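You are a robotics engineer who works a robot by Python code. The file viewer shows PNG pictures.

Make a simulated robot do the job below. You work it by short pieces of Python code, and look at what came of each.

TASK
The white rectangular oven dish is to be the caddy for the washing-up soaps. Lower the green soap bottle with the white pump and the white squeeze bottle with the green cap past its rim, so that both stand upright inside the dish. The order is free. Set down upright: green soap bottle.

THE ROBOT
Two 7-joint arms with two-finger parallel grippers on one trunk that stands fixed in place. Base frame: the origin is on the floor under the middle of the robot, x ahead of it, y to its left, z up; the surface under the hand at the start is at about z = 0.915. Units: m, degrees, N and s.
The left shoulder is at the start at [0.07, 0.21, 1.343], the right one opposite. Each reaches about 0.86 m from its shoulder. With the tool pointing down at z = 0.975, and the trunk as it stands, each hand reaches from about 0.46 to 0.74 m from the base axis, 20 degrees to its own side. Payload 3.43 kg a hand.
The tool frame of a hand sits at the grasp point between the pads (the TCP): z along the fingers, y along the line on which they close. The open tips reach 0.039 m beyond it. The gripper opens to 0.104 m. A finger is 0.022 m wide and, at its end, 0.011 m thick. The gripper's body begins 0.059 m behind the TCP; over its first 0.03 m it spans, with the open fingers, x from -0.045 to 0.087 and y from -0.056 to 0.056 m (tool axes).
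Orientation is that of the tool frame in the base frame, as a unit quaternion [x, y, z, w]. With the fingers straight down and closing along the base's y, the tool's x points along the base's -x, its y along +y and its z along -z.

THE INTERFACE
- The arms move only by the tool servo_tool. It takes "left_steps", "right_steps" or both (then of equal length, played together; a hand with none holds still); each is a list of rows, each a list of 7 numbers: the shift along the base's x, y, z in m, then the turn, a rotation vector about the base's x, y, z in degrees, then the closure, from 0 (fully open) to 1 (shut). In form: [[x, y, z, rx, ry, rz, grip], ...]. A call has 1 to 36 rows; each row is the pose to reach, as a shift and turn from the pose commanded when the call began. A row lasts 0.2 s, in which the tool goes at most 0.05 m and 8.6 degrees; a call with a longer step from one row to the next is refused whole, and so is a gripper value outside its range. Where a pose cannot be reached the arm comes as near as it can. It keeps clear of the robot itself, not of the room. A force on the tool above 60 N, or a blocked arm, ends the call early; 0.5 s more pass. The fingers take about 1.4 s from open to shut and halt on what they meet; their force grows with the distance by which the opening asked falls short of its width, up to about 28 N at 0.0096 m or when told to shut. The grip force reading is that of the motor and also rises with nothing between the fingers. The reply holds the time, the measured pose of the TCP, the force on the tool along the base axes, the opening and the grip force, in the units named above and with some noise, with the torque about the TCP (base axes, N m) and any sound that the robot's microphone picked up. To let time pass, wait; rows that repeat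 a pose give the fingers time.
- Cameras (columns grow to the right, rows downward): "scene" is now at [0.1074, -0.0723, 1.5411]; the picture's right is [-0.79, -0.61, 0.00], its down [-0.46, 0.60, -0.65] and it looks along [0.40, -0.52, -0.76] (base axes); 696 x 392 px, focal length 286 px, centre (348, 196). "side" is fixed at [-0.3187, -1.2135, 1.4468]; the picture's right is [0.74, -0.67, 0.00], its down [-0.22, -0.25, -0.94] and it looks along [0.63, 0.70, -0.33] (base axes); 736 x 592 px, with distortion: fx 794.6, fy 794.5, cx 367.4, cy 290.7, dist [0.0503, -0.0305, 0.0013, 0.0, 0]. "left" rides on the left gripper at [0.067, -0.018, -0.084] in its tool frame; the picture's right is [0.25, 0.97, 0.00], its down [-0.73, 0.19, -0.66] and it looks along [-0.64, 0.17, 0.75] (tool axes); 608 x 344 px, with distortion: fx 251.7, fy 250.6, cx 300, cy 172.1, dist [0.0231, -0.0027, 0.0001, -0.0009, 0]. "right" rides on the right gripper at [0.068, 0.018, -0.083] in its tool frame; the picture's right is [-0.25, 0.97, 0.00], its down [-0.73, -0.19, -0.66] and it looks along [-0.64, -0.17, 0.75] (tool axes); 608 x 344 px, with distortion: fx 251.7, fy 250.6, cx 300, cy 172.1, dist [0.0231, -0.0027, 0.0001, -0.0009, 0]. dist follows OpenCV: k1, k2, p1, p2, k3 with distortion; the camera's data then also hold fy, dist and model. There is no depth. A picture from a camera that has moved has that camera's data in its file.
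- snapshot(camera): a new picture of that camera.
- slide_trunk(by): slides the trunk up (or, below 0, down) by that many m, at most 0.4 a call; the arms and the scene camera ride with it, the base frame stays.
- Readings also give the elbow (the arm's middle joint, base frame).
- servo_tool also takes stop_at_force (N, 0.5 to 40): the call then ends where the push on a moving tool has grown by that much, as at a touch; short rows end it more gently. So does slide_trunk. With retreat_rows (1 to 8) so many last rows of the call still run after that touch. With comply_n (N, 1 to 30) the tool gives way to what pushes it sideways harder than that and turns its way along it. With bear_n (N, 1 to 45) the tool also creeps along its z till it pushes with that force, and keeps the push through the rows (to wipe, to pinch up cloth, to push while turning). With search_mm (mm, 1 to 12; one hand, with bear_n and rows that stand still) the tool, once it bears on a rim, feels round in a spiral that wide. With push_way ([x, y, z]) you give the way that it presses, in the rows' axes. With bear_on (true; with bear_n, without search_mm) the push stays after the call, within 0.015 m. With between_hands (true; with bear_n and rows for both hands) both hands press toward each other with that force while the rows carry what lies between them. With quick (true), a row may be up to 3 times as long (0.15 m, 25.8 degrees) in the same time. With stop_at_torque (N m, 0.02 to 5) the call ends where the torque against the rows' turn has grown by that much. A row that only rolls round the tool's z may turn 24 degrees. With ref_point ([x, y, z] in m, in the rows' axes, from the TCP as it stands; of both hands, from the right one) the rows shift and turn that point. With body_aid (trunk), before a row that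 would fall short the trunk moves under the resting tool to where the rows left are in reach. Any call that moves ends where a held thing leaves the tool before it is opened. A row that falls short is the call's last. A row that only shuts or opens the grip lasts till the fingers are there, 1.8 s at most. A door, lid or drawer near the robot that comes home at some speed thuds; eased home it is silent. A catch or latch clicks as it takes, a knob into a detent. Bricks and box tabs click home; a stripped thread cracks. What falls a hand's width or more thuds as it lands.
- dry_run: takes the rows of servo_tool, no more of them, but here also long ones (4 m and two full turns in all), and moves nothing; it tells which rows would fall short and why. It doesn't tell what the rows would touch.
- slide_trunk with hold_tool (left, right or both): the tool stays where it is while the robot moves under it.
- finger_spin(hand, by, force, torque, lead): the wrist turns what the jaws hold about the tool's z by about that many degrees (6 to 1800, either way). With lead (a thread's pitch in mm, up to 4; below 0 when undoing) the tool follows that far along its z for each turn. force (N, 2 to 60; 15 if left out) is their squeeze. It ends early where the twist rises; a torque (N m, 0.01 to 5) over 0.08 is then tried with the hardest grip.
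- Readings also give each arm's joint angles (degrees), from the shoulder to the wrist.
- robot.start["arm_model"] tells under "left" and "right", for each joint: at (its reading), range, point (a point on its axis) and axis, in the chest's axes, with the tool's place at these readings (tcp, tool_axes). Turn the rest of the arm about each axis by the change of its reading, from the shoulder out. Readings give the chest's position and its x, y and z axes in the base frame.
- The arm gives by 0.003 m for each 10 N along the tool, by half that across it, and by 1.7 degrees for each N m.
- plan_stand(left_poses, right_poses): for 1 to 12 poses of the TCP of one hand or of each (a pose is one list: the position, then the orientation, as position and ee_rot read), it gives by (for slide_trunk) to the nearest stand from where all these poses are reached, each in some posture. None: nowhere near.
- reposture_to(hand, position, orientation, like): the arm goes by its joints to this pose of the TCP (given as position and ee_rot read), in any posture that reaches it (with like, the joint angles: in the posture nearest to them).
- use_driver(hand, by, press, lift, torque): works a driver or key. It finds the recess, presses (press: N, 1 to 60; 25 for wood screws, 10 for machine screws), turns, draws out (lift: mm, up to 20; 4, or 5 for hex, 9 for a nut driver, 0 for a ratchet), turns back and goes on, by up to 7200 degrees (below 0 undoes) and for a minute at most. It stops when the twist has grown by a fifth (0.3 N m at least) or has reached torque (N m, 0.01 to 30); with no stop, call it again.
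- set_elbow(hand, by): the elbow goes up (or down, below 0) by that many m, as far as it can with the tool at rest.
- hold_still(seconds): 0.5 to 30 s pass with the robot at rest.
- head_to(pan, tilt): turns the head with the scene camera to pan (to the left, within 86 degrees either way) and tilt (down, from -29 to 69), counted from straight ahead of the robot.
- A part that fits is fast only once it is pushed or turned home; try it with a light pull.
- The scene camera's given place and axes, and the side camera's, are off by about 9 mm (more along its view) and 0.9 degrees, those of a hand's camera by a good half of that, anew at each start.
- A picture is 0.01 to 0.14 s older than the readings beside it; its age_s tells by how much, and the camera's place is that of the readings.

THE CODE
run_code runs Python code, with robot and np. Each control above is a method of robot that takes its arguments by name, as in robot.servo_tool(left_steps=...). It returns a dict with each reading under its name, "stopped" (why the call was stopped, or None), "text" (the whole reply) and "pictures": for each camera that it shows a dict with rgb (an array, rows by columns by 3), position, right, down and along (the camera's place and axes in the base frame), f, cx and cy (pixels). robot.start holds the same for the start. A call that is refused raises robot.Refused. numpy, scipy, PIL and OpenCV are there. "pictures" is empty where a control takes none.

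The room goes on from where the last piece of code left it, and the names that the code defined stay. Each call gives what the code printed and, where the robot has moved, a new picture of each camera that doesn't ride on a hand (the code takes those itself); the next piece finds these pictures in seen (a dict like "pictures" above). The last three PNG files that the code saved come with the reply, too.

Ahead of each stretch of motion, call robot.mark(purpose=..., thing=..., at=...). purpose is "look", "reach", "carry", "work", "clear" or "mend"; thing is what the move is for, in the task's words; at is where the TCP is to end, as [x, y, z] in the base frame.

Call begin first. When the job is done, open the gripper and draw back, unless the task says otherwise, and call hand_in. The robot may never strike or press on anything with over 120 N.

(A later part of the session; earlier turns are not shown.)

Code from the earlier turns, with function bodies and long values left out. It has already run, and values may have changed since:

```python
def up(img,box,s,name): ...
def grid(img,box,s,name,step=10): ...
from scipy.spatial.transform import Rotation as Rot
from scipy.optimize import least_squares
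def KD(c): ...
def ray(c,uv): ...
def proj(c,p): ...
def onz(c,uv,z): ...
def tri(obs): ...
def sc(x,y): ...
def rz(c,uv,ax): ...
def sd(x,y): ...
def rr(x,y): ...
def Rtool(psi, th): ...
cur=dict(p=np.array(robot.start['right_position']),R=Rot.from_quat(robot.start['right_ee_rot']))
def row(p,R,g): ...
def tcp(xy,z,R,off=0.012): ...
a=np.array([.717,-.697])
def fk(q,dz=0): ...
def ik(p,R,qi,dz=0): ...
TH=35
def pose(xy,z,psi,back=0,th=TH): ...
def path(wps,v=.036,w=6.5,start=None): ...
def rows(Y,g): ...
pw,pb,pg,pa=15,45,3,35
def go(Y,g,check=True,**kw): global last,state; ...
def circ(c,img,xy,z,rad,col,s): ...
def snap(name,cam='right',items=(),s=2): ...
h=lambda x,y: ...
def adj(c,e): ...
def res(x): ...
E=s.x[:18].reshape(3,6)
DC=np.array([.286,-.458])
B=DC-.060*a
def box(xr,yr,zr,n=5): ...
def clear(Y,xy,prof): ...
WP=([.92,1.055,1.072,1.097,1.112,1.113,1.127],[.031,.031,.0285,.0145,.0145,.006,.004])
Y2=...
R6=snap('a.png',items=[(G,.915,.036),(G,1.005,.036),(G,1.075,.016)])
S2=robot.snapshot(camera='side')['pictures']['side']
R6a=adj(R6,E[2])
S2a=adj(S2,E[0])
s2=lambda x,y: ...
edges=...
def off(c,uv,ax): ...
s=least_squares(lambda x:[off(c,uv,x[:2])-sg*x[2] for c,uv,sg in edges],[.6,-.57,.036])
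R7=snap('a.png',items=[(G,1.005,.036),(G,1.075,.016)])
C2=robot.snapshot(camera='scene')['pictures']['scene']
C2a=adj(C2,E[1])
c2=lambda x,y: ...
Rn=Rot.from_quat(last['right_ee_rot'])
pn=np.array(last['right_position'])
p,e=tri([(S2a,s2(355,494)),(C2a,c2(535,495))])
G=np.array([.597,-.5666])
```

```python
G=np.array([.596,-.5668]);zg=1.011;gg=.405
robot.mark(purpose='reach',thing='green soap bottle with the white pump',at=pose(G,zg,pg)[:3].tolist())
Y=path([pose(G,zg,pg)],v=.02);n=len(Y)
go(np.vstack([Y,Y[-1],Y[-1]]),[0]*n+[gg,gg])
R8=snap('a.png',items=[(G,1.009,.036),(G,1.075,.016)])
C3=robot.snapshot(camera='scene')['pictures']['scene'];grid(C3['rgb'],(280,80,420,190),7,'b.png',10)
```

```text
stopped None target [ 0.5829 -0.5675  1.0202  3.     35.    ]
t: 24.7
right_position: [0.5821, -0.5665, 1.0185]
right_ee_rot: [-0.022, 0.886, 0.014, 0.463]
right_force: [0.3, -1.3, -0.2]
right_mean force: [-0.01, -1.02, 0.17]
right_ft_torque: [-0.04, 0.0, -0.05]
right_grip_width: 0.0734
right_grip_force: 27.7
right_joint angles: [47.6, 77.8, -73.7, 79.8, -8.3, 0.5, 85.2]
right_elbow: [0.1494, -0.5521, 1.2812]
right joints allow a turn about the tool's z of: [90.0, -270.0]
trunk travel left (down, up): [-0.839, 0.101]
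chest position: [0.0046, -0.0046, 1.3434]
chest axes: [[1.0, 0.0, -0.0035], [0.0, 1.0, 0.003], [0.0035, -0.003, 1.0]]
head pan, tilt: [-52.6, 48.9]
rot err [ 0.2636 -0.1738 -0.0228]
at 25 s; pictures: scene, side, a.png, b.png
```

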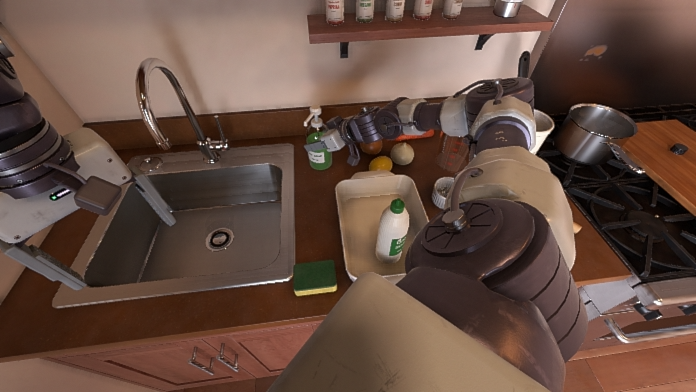

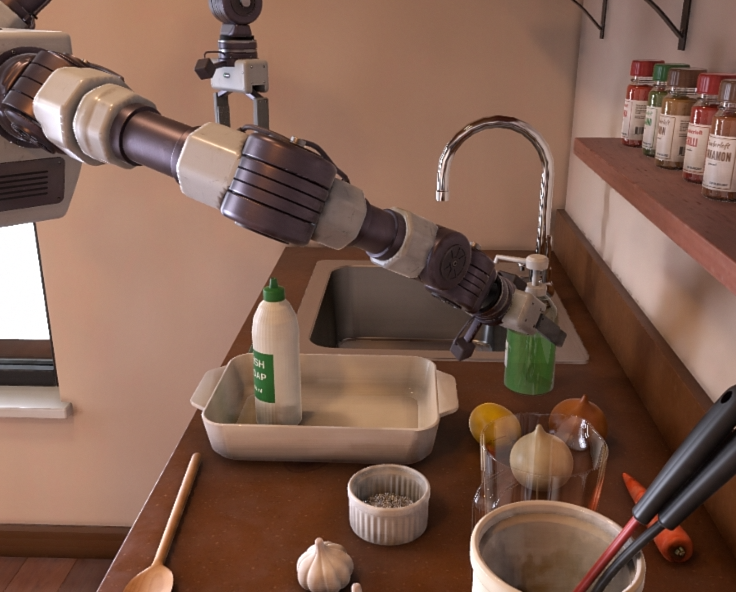

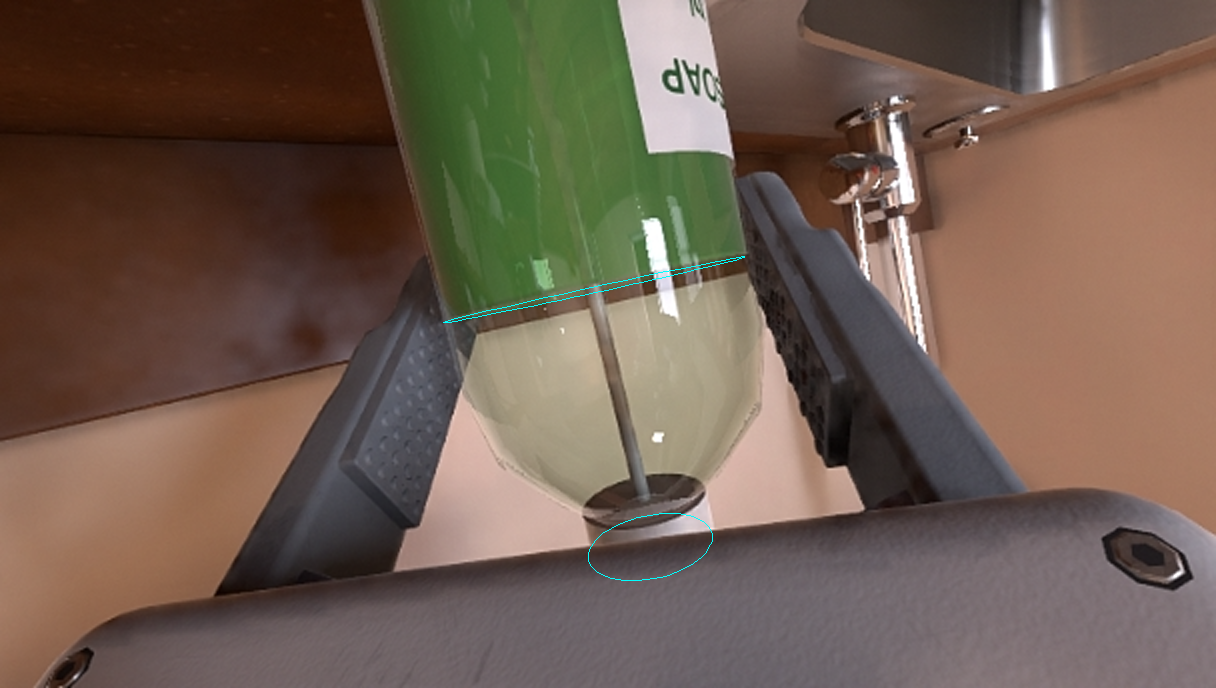

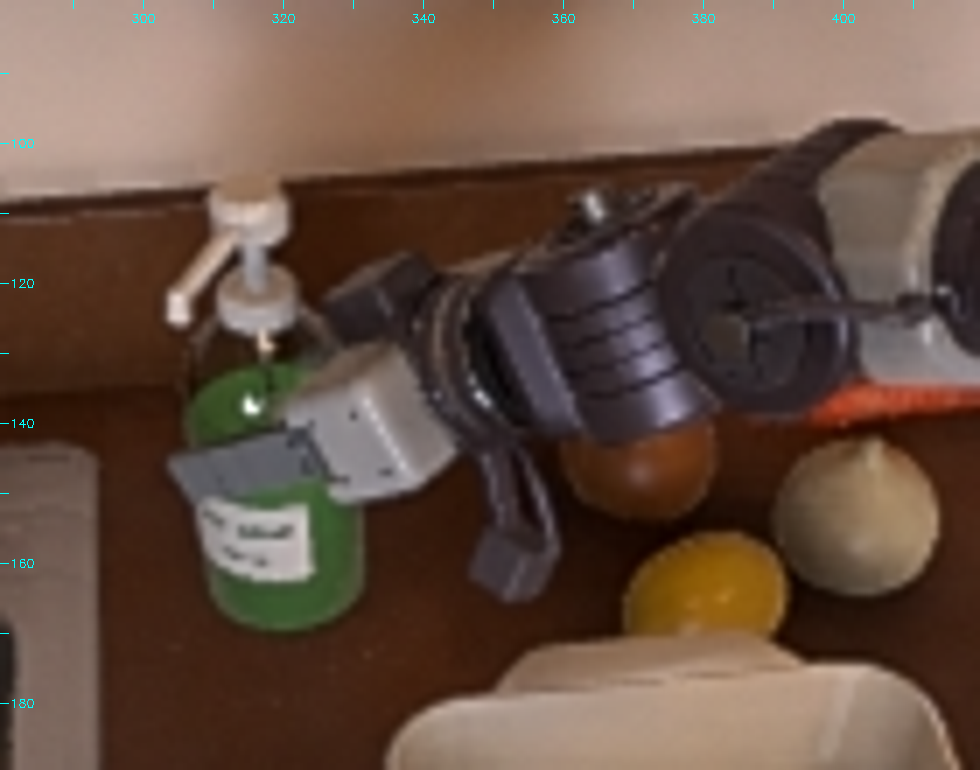

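```python
Bn=B+[-.001,.002];A=DC+.064*a
d=(A-G)/np.linalg.norm(A-G)
Y=path([pose(G+.004*d,zg+.048,pg),pose(G+.045*d,zg+.09,pg+6),pose(A-.025*d,zg+.088,pa-2),pose(A,zg+.058,pa),pose(A,zg+.02,pa)],v=.03)
print(len(Y),clear(Y,Bn,WP))
assert clear(Y,Bn,WP).min()>.015
robot.mark(purpose='carry',thing='green soap bottle with the white pump',at=pose(A,zg+.004,pa)[:3].tolist())
go(Y,gg)
R9=snap('a.png',items=[(A,1.029,.036)])
```

```text
15 [0.192 0.191 0.187 0.182 0.169 0.153 0.137 0.122 0.109 0.091 0.066 0.041
 0.024 0.023 0.023]
stopped None target [ 0.3212 -0.5101  1.0402 35.     35.    ]
t: 28.4
right_position: [0.3202, -0.5086, 1.0415]
right_ee_rot: [-0.266, 0.846, 0.14, 0.44]
right_force: [-0.1, 0.5, -3.8]
right_ft_torque: [-0.02, 0.06, -0.01]
right_grip_width: 0.0734
right_grip_force: 27.9
right_joint angles: [49.3, 108.0, -104.7, 105.2, 12.2, 31.2, 63.7]
right_elbow: [0.0033, -0.5521, 1.3925]
right joints allow a turn about the tool's z of: [110.0, -240.0]
trunk travel left (down, up): [-0.839, 0.101]
chest position: [0.0045, -0.0048, 1.3449]
chest axes: [[1.0, 0.0, -0.0025], [0.0, 1.0, 0.0031], [0.0025, -0.0031, 1.0]]
head pan, tilt: [-52.6, 48.9]
rot err [ 0.136   0.0855 -0.008 ]
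at 28 s; pictures: scene, side, a.png
```

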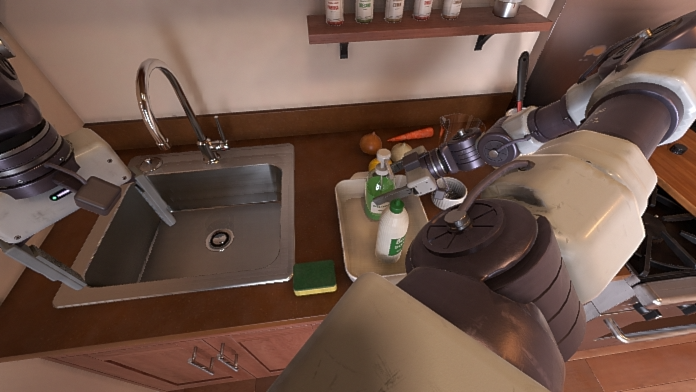

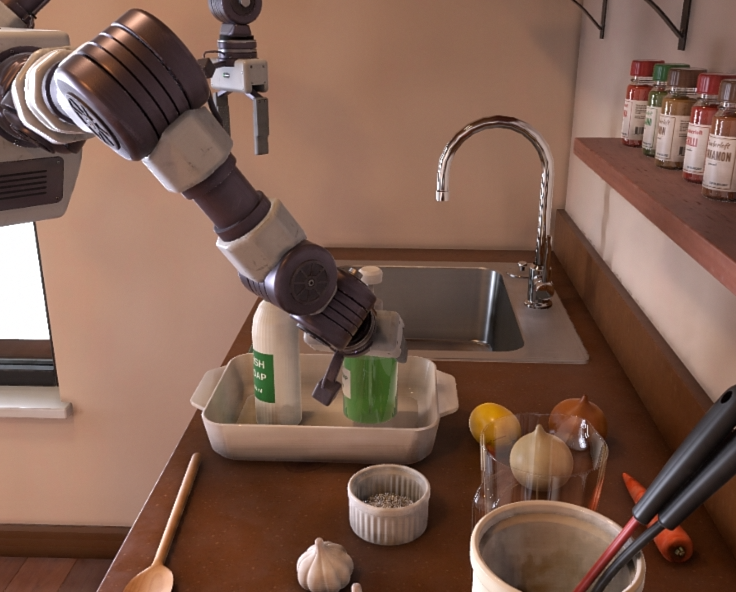

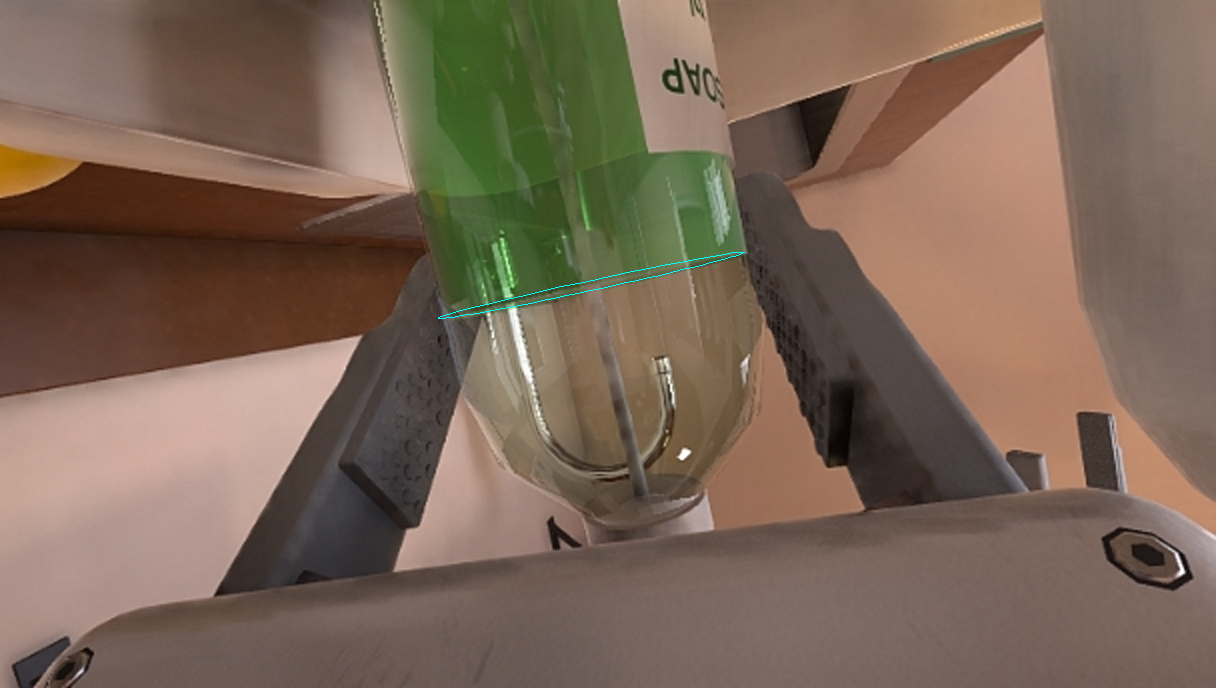

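```python
Y=np.array([pose(A,zg+dz,pa) for dz in [.015,.010,.006,.004,.002,0,-.0015,-.003,-.0045,-.006]])
go(Y,gg,stop_at_force=4)
R10=snap('a.png')
```

```text
stopped stopped in row 6 (right hand): the force on the tool changed by as much as was asked; the commanded pose now lies on the row's line, as far along as the tool got target [ 0.3212 -0.5101  1.0142 35.     35.    ]
t: 30.1
right_position: [0.3213, -0.5081, 1.0254]
right_ee_rot: [-0.265, 0.846, 0.14, 0.441]
right_force: [-0.1, 0.0, -3.1]
right_ft_torque: [0.01, 0.0, 0.02]
right_grip_width: 0.0734
right_grip_force: 27.9
right_joint angles: [49.4, 105.8, -107.6, 103.5, 15.0, 30.9, 63.5]
right_elbow: [0.0081, -0.5573, 1.3815]
right joints allow a turn about the tool's z of: [110.0, -240.0]
trunk travel left (down, up): [-0.839, 0.101]
chest position: [0.0046, -0.0048, 1.3448]
chest axes: [[1.0, 0.0, -0.0026], [0.0, 1.0, 0.0031], [0.0026, -0.0031, 1.0]]
head pan, tilt: [-52.6, 48.9]
stopped in row 6 (right hand): the force on the tool changed by as much as was asked; the commanded pose now lies on the row's line, as far along as the tool got
rot err [ 0.217   0.0045 -0.1208]
at 30 s; pictures: scene, side, a.png
```

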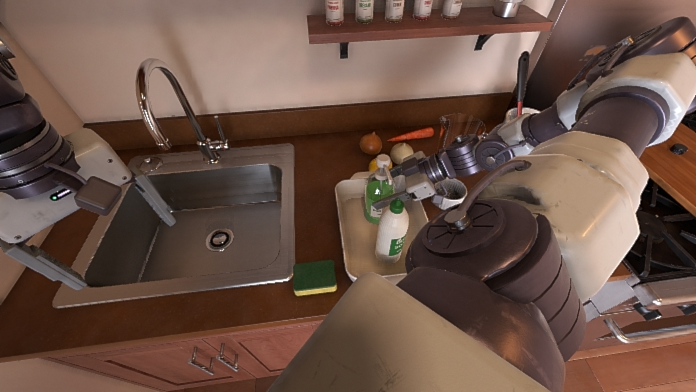

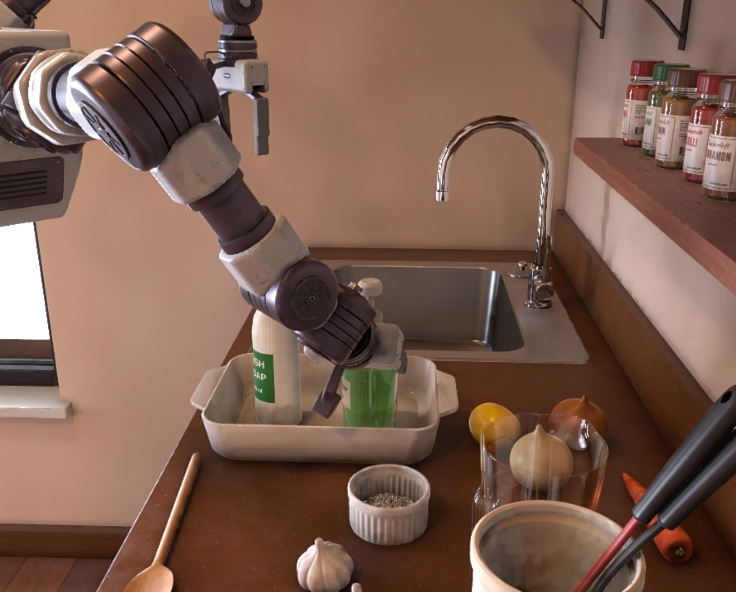

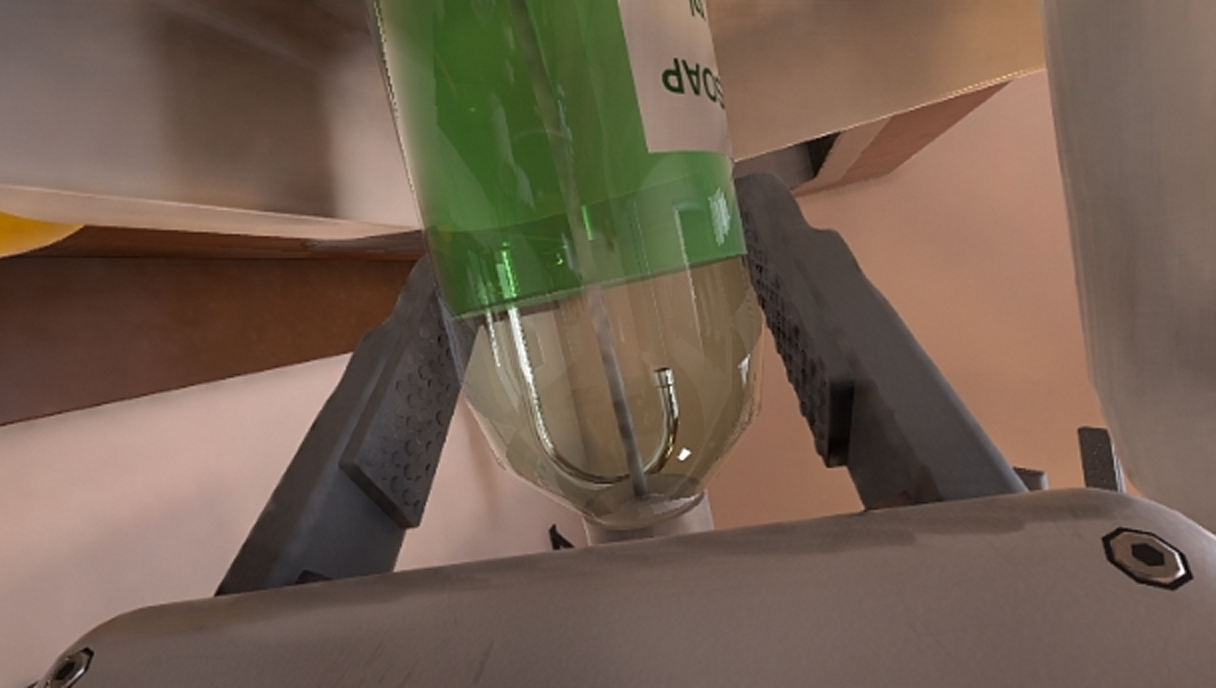

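```python
state=np.array([.3212,-.5101,1.024,pa,TH]);cur['p']=state[:3].copy();cur['R']=Rtool(pa,TH)
y0=state+[0,0,-.0012,0,0]
Y=path([pose(A,zg+.005,pa,.075),pose(A,zg+.06,pa,.135)],v=.03,start=y0)
print(clear(Y,Bn,WP));assert clear(Y,Bn,WP).min()>.015
robot.mark(purpose='clear',thing='green soap bottle with the white pump',at=Y[-1,:3].tolist())
go(np.vstack([y0,y0,Y]),[gg]+[0]*(len(Y)+1))
R11=snap('a.png',items=[(A,1.014,.036),(A,1.08,.016),(Bn,1.03,.03),(Bn,1.112,.0145)])
S3=robot.snapshot(camera='side')['pictures']['side'];grid(S3['rgb'],(170,240,480,480),3,'b.png',20)
C4=robot.snapshot(camera='scene')['pictures']['scene'];grid(C4['rgb'],(300,120,480,300),5,'c.png',20)
```

```text
[0.023 0.023 0.027 0.034 0.05  0.067 0.081 0.084]
stopped None target [ 0.2306 -0.5736  1.1576 35.     35.    ]
t: 33.4
right_position: [0.2284, -0.5717, 1.1578]
right_ee_rot: [-0.265, 0.846, 0.141, 0.441]
right_force: [0.1, 0.6, -0.7]
right_ft_torque: [-0.01, -0.01, 0.01]
right_grip_width: 0.1043
right_grip_force: 0.1
right_joint angles: [45.0, 127.1, -98.8, 102.2, 12.9, 53.2, 68.4]
right_elbow: [-0.0712, -0.5107, 1.4751]
right joints allow a turn about the tool's z of: [120.0, -260.0]
trunk travel left (down, up): [-0.839, 0.101]
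chest position: [0.0016, -0.0034, 1.344]
chest axes: [[1.0, 0.0, -0.0019], [0.0, 1.0, 0.0027], [0.0019, -0.0027, 1.0]]
head pan, tilt: [-52.6, 48.9]
rot err [ 0.3139  0.035  -0.0704]
at 33 s; pictures: scene, side, a.png, b.png, c.png
```

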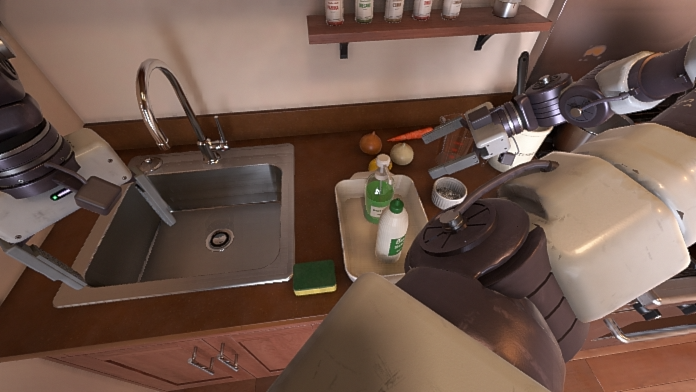

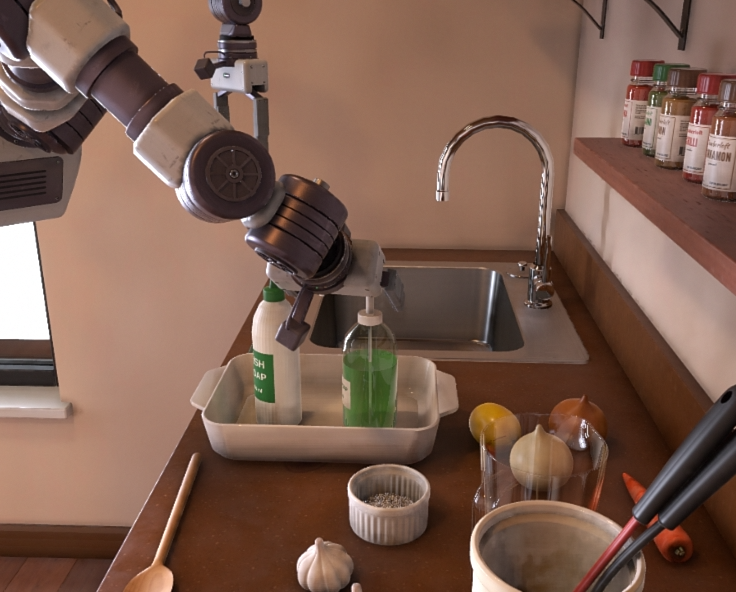

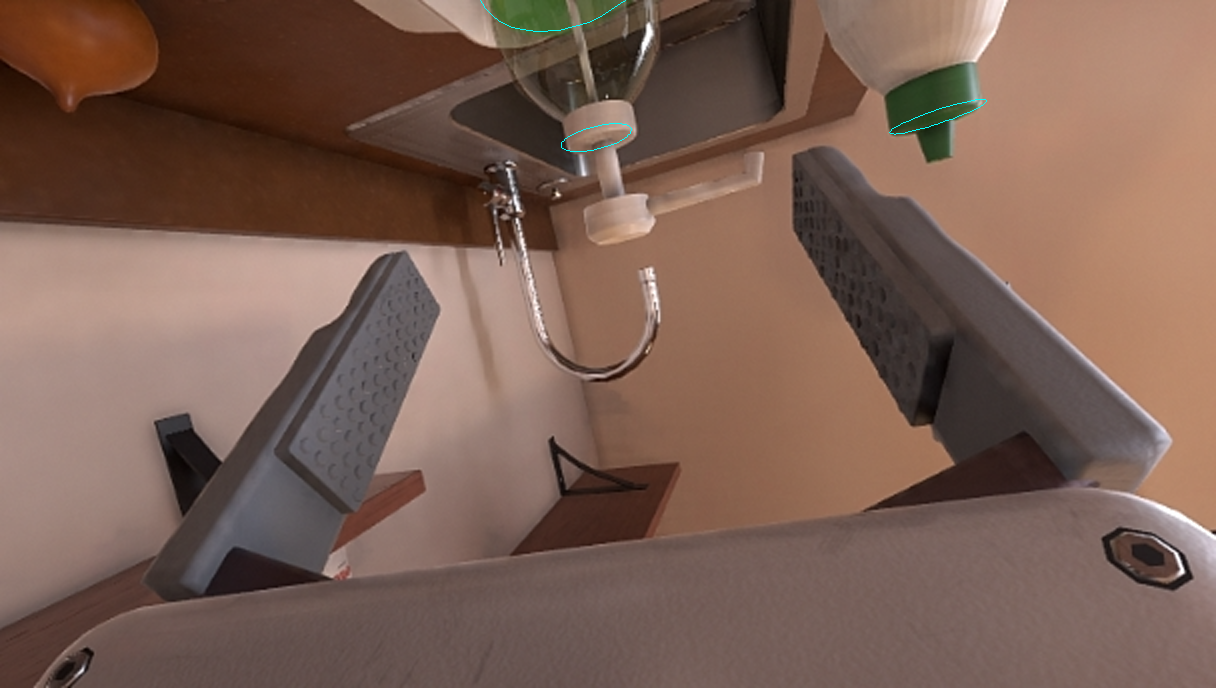

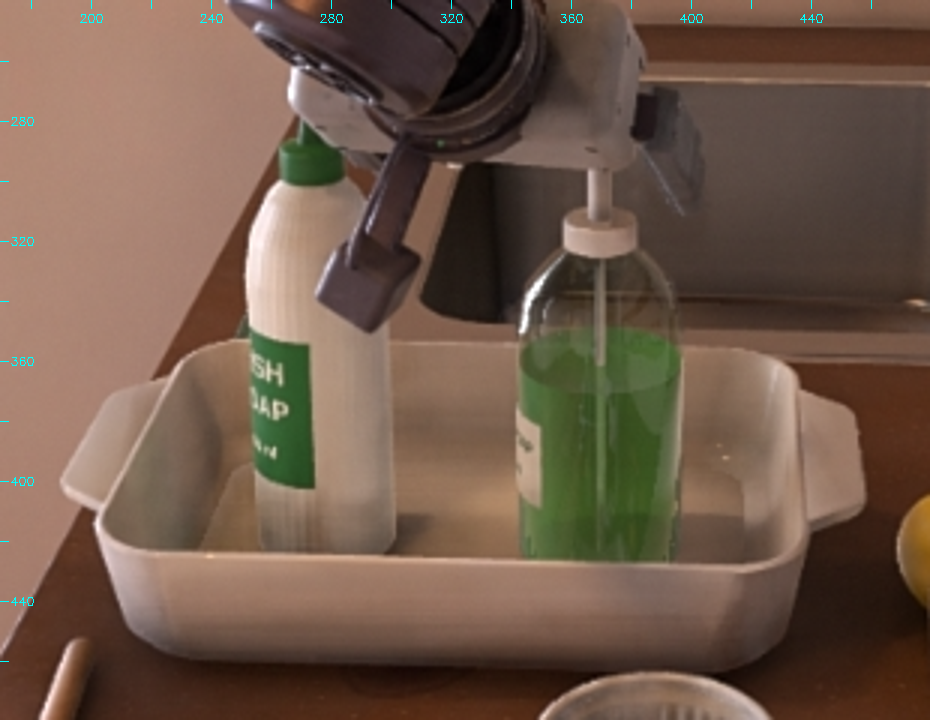

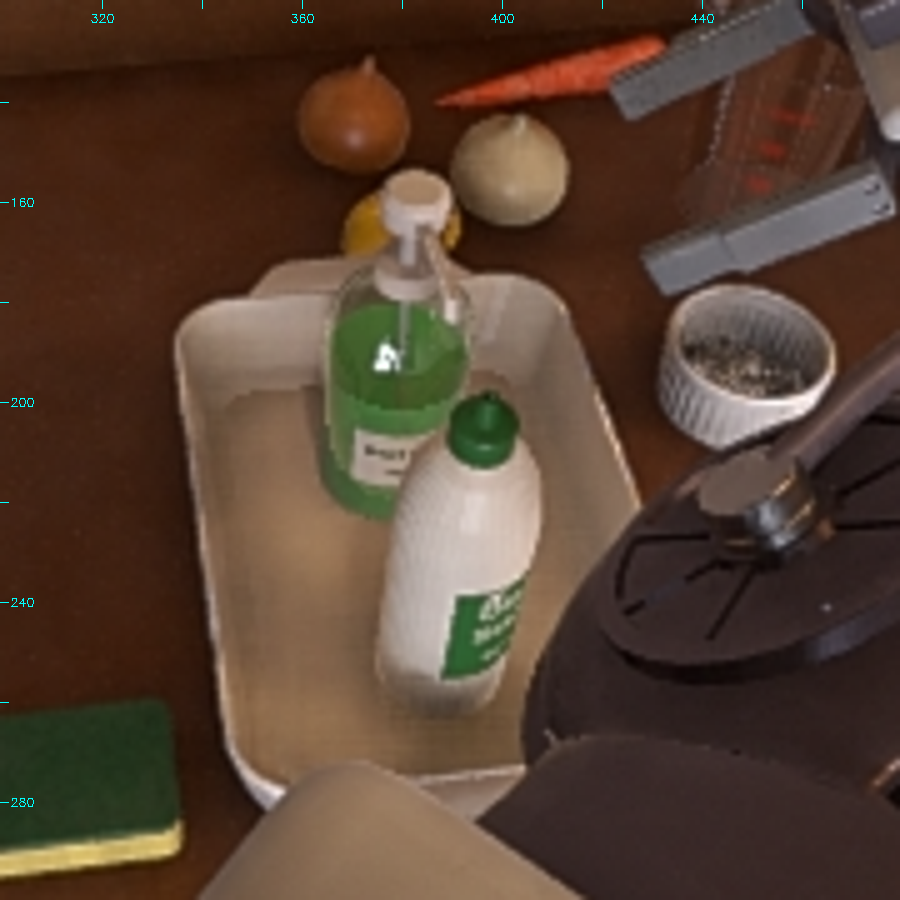

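Request:
hand_in()

```text
Handed in.
```

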